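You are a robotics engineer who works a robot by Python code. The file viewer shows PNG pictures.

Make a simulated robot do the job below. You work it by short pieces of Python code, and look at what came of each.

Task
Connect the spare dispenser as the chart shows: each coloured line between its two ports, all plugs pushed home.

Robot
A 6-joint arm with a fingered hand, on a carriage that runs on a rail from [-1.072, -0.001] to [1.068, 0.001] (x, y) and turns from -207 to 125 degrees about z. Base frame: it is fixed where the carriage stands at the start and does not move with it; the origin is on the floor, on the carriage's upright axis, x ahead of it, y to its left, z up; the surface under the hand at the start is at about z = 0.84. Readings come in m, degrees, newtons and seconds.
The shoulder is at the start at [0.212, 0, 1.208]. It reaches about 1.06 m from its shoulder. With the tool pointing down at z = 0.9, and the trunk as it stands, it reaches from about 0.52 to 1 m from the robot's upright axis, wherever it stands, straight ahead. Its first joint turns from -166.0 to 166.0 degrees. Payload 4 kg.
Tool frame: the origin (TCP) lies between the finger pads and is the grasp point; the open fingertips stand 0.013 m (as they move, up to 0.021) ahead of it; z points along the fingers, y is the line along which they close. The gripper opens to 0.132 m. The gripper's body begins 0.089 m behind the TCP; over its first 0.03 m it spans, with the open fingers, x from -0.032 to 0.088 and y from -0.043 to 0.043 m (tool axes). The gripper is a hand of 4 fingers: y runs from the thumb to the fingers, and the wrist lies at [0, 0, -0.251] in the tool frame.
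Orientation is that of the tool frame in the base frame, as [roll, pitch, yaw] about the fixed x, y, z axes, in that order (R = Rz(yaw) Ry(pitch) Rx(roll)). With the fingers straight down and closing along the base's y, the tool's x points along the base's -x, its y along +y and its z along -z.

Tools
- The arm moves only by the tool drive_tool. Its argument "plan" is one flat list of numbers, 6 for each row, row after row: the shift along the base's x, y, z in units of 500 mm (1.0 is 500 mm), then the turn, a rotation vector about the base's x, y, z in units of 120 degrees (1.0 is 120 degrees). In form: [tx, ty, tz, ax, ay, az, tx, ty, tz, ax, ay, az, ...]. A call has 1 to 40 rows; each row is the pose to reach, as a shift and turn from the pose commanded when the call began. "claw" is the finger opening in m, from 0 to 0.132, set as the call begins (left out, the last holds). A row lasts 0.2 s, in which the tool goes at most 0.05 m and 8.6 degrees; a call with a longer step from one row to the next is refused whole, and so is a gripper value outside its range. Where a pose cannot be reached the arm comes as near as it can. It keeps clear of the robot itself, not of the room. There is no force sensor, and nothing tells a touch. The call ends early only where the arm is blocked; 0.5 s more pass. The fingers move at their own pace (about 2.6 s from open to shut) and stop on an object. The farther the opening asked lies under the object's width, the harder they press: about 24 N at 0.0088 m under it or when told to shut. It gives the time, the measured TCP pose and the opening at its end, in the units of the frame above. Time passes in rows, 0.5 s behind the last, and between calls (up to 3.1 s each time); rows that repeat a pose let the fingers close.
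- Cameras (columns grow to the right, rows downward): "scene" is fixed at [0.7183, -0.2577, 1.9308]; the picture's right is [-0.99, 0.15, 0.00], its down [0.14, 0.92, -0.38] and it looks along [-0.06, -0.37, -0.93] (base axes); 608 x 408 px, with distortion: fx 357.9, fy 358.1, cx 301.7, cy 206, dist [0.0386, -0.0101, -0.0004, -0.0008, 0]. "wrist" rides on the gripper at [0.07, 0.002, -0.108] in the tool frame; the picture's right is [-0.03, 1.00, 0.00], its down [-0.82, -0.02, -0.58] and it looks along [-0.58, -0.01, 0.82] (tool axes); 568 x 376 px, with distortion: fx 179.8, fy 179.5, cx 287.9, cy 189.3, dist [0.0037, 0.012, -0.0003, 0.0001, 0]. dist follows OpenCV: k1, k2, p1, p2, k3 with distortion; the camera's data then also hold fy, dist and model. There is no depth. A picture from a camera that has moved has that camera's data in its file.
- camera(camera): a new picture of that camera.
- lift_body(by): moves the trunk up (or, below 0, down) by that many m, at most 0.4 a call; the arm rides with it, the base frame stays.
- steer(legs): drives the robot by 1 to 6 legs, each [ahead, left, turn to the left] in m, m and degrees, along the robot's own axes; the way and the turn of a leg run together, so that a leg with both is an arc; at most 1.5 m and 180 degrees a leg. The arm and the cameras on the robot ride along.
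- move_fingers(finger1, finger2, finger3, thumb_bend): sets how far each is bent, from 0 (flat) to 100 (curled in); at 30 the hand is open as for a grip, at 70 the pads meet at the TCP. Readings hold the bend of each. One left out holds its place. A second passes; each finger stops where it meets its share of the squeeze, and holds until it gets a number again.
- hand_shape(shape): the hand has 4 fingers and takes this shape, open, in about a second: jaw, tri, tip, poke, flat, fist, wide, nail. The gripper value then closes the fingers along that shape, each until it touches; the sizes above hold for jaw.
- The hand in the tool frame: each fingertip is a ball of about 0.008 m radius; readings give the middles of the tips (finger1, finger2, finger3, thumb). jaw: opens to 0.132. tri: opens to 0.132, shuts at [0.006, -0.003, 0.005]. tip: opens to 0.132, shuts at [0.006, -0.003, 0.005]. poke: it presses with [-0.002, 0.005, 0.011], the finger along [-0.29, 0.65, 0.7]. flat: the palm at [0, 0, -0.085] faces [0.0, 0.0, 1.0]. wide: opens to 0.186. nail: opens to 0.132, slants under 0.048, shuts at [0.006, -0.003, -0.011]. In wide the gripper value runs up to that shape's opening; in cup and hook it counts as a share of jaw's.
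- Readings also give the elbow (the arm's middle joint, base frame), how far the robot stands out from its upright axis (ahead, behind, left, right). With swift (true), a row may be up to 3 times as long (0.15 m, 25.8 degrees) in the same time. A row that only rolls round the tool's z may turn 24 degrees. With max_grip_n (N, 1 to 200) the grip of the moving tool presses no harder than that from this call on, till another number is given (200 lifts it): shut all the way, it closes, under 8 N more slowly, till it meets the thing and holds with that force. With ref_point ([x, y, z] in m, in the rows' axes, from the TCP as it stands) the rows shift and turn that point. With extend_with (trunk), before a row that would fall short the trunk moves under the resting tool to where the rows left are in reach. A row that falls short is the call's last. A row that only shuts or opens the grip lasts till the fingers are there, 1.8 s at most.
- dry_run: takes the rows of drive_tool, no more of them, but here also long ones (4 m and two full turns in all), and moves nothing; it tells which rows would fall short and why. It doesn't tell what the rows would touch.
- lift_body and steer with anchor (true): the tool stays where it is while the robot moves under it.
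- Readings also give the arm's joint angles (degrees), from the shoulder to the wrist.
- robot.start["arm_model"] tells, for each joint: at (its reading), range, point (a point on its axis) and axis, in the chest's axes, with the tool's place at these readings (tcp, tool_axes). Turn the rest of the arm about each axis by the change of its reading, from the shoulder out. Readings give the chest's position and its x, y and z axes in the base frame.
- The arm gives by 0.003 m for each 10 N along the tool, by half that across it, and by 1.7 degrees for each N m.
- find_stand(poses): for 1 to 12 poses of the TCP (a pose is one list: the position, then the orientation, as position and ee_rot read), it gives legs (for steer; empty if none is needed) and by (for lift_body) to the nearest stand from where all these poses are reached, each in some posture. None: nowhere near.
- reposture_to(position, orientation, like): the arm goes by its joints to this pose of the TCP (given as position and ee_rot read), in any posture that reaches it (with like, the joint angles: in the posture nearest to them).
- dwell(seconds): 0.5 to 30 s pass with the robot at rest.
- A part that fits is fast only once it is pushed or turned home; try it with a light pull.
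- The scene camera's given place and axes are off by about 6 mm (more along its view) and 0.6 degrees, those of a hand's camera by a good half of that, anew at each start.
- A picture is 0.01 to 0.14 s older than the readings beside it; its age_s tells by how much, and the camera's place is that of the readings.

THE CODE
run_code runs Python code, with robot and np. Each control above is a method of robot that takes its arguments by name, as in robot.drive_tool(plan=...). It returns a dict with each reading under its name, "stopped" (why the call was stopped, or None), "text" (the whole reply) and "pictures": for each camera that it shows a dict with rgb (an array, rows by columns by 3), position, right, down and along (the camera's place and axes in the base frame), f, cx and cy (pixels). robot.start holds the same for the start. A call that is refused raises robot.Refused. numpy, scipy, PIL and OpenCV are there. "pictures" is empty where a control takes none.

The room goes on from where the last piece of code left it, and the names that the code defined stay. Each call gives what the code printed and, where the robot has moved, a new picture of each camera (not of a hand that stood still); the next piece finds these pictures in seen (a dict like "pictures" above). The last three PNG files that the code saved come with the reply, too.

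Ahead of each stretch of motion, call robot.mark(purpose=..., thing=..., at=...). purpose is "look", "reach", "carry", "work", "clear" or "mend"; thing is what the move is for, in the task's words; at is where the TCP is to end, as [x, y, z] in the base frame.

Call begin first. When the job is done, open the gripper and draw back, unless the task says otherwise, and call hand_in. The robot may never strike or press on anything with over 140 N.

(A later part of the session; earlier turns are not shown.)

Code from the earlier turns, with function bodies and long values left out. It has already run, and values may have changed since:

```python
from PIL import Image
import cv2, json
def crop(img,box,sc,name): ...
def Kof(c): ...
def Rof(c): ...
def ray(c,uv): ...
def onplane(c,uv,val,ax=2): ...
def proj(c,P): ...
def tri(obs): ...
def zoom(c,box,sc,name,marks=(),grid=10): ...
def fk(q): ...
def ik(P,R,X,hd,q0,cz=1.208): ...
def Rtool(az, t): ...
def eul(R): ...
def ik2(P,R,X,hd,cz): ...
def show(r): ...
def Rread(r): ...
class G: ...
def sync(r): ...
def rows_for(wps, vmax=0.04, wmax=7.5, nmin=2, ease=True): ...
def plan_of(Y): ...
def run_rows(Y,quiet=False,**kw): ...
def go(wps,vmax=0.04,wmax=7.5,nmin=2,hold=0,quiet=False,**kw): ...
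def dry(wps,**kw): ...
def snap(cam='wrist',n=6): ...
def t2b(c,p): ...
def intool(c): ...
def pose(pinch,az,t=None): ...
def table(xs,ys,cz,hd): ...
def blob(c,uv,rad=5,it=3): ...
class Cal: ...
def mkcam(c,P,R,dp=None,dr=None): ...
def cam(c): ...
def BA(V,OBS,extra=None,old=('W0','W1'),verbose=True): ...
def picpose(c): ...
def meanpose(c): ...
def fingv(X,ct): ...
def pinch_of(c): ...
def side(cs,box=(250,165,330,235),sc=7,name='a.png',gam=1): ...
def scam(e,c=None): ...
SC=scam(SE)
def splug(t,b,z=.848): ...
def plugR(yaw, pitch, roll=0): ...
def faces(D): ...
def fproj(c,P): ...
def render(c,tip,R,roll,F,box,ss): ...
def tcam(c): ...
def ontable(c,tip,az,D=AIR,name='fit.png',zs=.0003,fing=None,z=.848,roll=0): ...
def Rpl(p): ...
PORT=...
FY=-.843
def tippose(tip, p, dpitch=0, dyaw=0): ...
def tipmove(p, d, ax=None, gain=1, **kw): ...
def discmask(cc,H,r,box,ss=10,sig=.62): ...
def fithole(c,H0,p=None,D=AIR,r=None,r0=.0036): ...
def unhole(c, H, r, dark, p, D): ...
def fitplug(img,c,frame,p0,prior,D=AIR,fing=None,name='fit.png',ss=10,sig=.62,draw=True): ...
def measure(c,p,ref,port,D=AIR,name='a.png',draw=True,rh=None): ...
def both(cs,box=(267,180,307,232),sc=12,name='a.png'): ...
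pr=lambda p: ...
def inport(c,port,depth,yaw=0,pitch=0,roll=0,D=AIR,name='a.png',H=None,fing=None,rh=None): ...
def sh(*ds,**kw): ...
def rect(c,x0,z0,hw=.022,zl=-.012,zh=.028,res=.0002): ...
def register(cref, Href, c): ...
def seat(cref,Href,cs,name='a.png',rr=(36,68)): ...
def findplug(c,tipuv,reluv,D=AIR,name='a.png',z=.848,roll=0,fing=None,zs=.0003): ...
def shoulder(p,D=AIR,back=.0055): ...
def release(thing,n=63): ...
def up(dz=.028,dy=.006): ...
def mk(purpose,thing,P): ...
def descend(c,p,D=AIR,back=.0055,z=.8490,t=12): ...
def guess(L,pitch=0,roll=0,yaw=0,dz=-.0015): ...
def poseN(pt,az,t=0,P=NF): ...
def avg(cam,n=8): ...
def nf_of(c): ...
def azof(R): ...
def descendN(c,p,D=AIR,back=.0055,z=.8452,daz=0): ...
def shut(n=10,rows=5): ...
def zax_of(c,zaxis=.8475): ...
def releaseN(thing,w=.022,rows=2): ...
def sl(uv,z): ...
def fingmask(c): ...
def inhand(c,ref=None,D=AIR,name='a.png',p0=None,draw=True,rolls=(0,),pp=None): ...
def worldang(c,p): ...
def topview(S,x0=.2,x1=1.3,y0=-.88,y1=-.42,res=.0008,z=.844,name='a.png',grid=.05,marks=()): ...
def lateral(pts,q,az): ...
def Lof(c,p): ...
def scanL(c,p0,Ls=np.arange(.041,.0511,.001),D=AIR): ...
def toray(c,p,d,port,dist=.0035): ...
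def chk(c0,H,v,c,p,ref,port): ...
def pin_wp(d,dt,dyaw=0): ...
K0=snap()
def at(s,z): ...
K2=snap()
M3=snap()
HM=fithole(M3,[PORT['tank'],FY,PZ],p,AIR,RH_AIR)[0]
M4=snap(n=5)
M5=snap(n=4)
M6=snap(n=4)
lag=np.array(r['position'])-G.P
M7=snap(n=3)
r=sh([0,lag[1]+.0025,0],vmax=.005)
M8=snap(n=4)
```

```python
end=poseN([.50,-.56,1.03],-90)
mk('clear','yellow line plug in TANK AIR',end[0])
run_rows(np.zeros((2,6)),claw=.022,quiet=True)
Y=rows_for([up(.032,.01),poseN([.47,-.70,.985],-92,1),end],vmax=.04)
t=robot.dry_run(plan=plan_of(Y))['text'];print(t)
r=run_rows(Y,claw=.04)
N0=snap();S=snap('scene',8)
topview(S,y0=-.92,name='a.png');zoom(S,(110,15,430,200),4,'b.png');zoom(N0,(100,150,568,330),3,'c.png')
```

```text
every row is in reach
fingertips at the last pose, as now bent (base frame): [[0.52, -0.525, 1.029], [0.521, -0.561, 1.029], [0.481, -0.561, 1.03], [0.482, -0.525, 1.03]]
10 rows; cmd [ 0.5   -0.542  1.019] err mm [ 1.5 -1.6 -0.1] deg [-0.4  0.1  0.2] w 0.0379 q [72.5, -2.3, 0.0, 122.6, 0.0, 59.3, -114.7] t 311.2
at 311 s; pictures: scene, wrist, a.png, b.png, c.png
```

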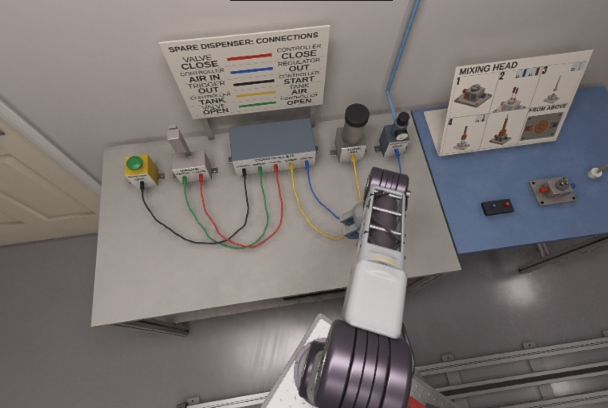

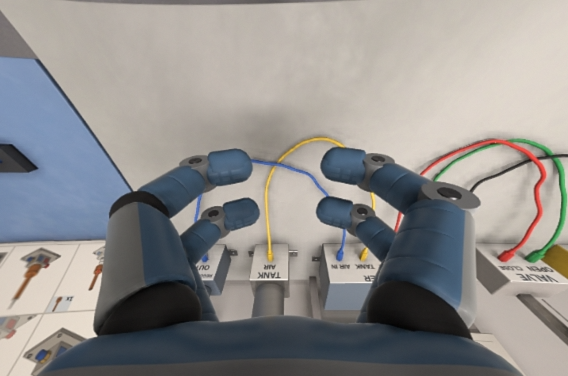

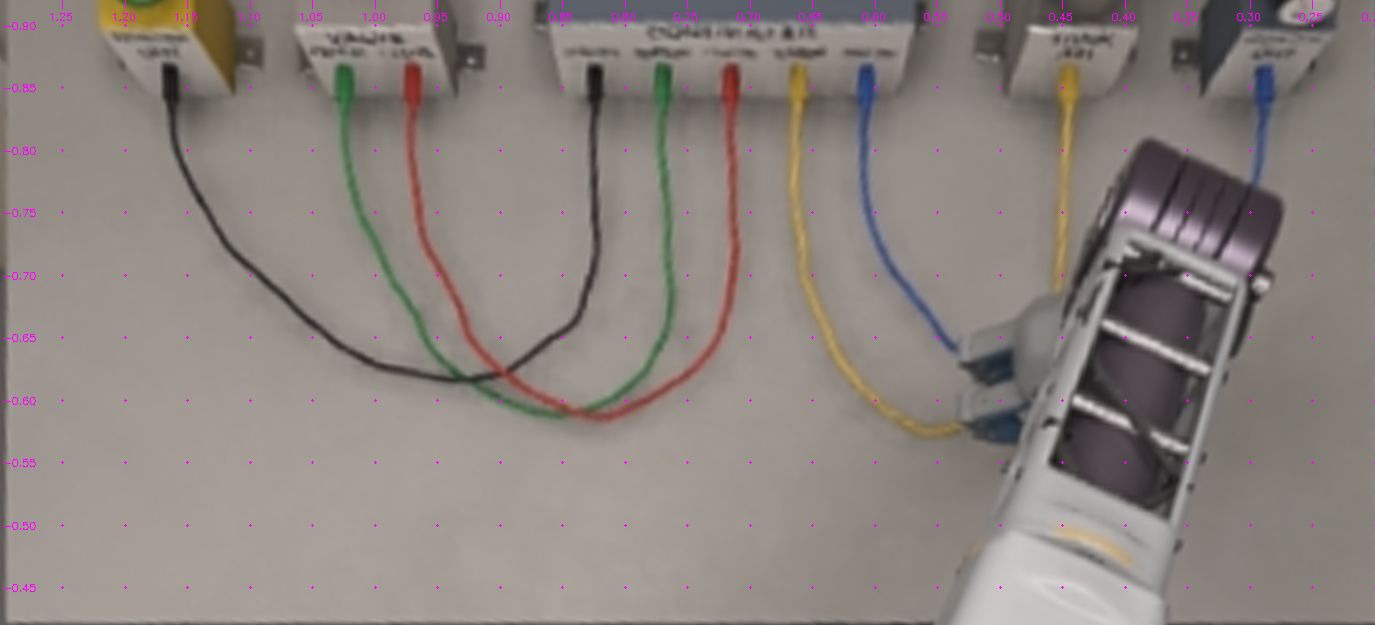

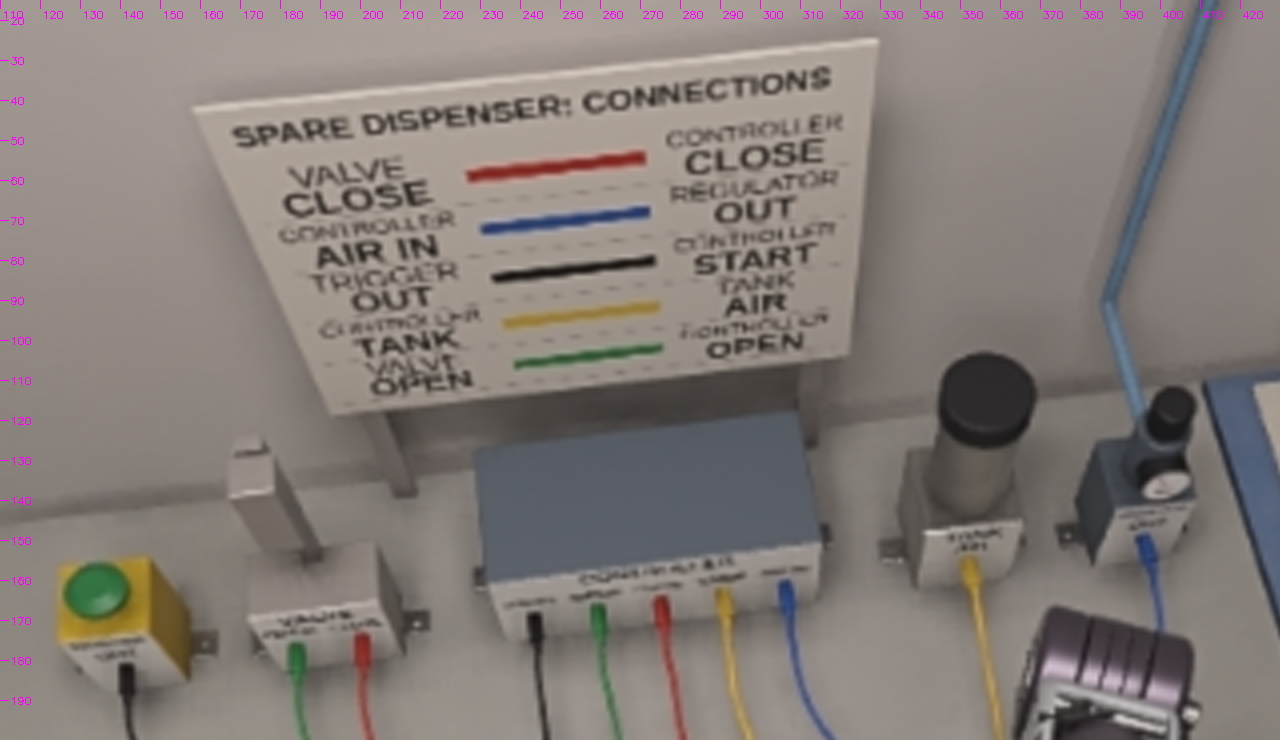

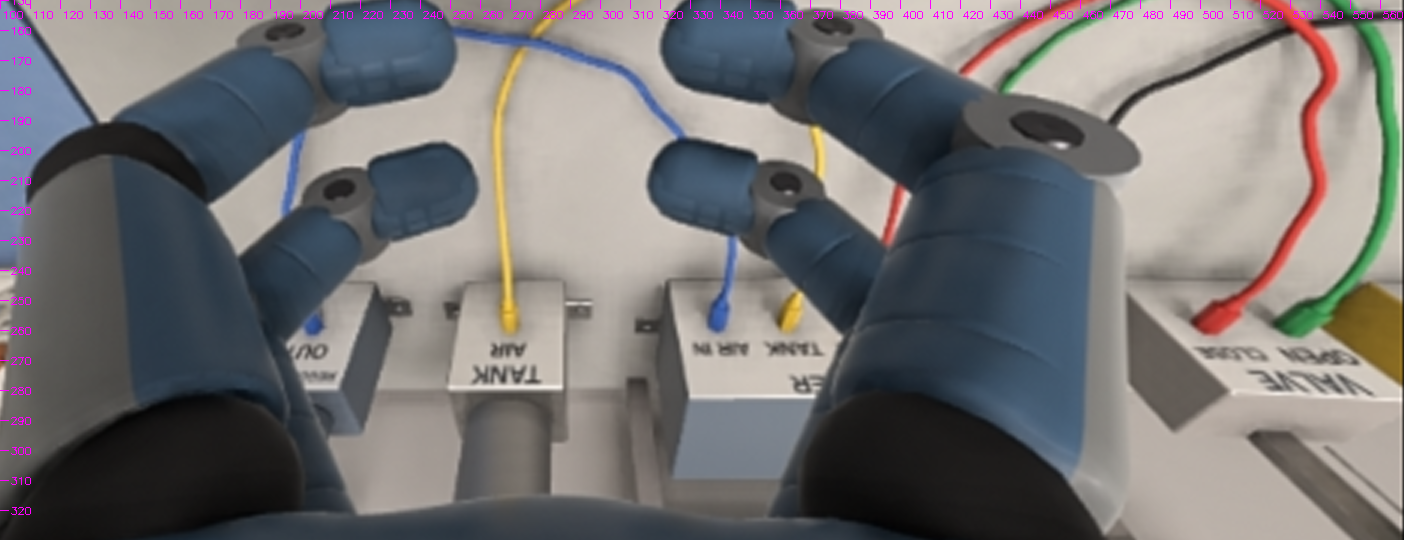

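```python
S=snap('scene',24)
ims=[]
for k in['trig','vopen','vclose','start','copen','cclose','ctank','airin','tank','reg']:
    xs=np.arange(.015,-.015,-.0002)+PORT[k];ys=np.arange(-.862,-.785,.0002);X,Y=np.meshgrid(xs,ys)
    uv=proj(SC,np.c_[X.ravel(),Y.ravel(),np.full(X.size,.886)]).reshape(*X.shape,2).astype(np.float32)
    im=np.clip(cv2.remap(S['f32'].astype(np.float32),uv[...,0],uv[...,1],cv2.INTER_CUBIC)*1.25,0,255).astype(np.uint8).copy()
    for y in(FY,FY+.025): v=int((y+.862)/.0002);cv2.line(im,(0,v),(25,v),(255,0,255),1);cv2.line(im,(125,v),(150,v),(255,0,255),1)
    cv2.putText(im,k,(3,14),0,.45,(255,255,255),1);ims.append(im)
Image.fromarray(np.concatenate(ims,1)).save('a.png')
both([K0,K2],(10,140,130,280),5,'b.png')
Image.fromarray(np.concatenate([robot.start['pictures']['scene']['rgb'],np.clip(S['f32'],0,255).astype(np.uint8)],1)).save('c.png')
```

```text
at 311 s; pictures: a.png, b.png, c.png
```

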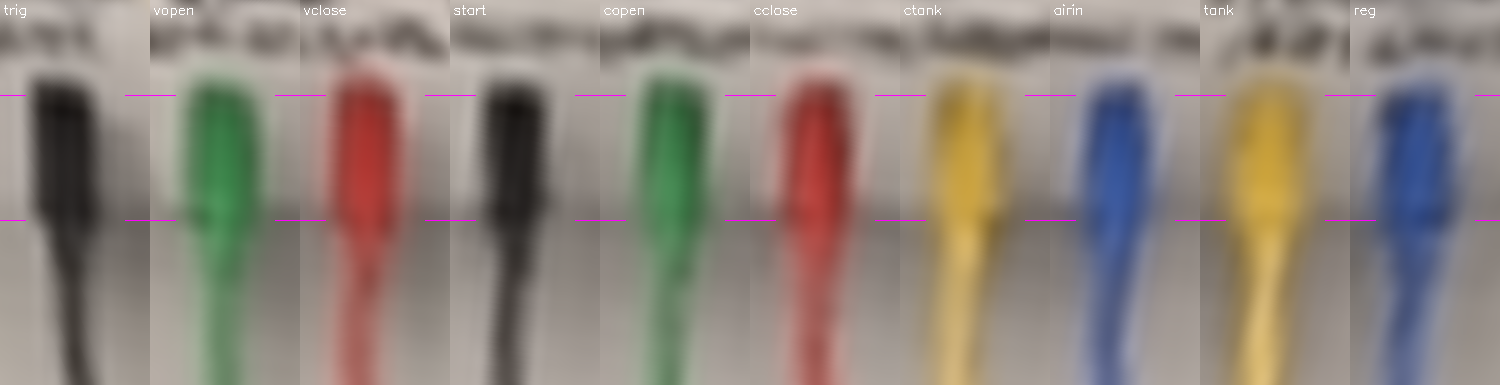

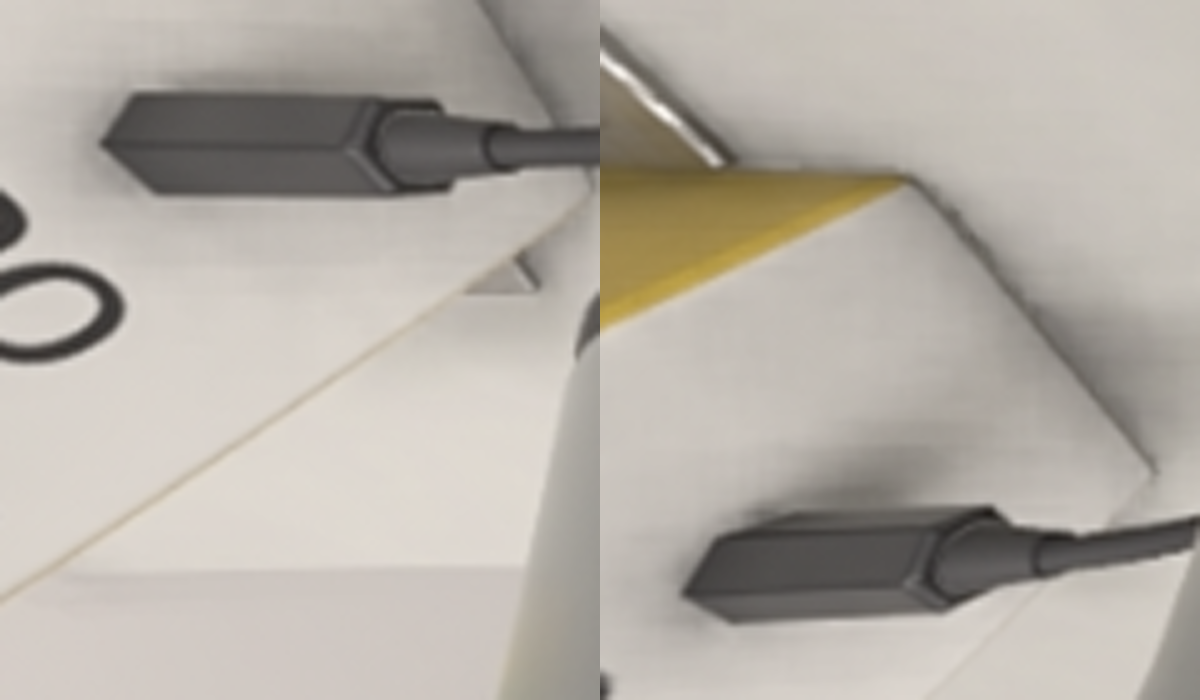

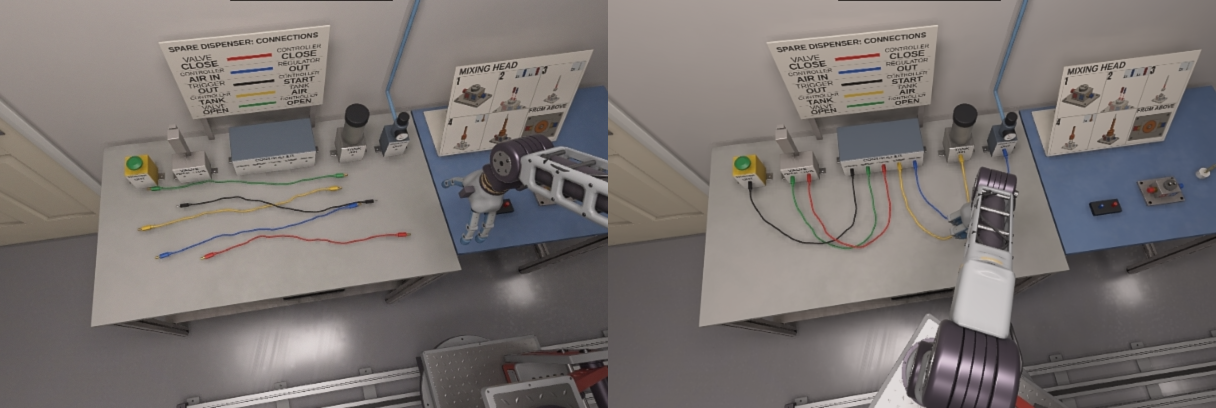

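Request:
hand_in()

```text
Handed in.
```

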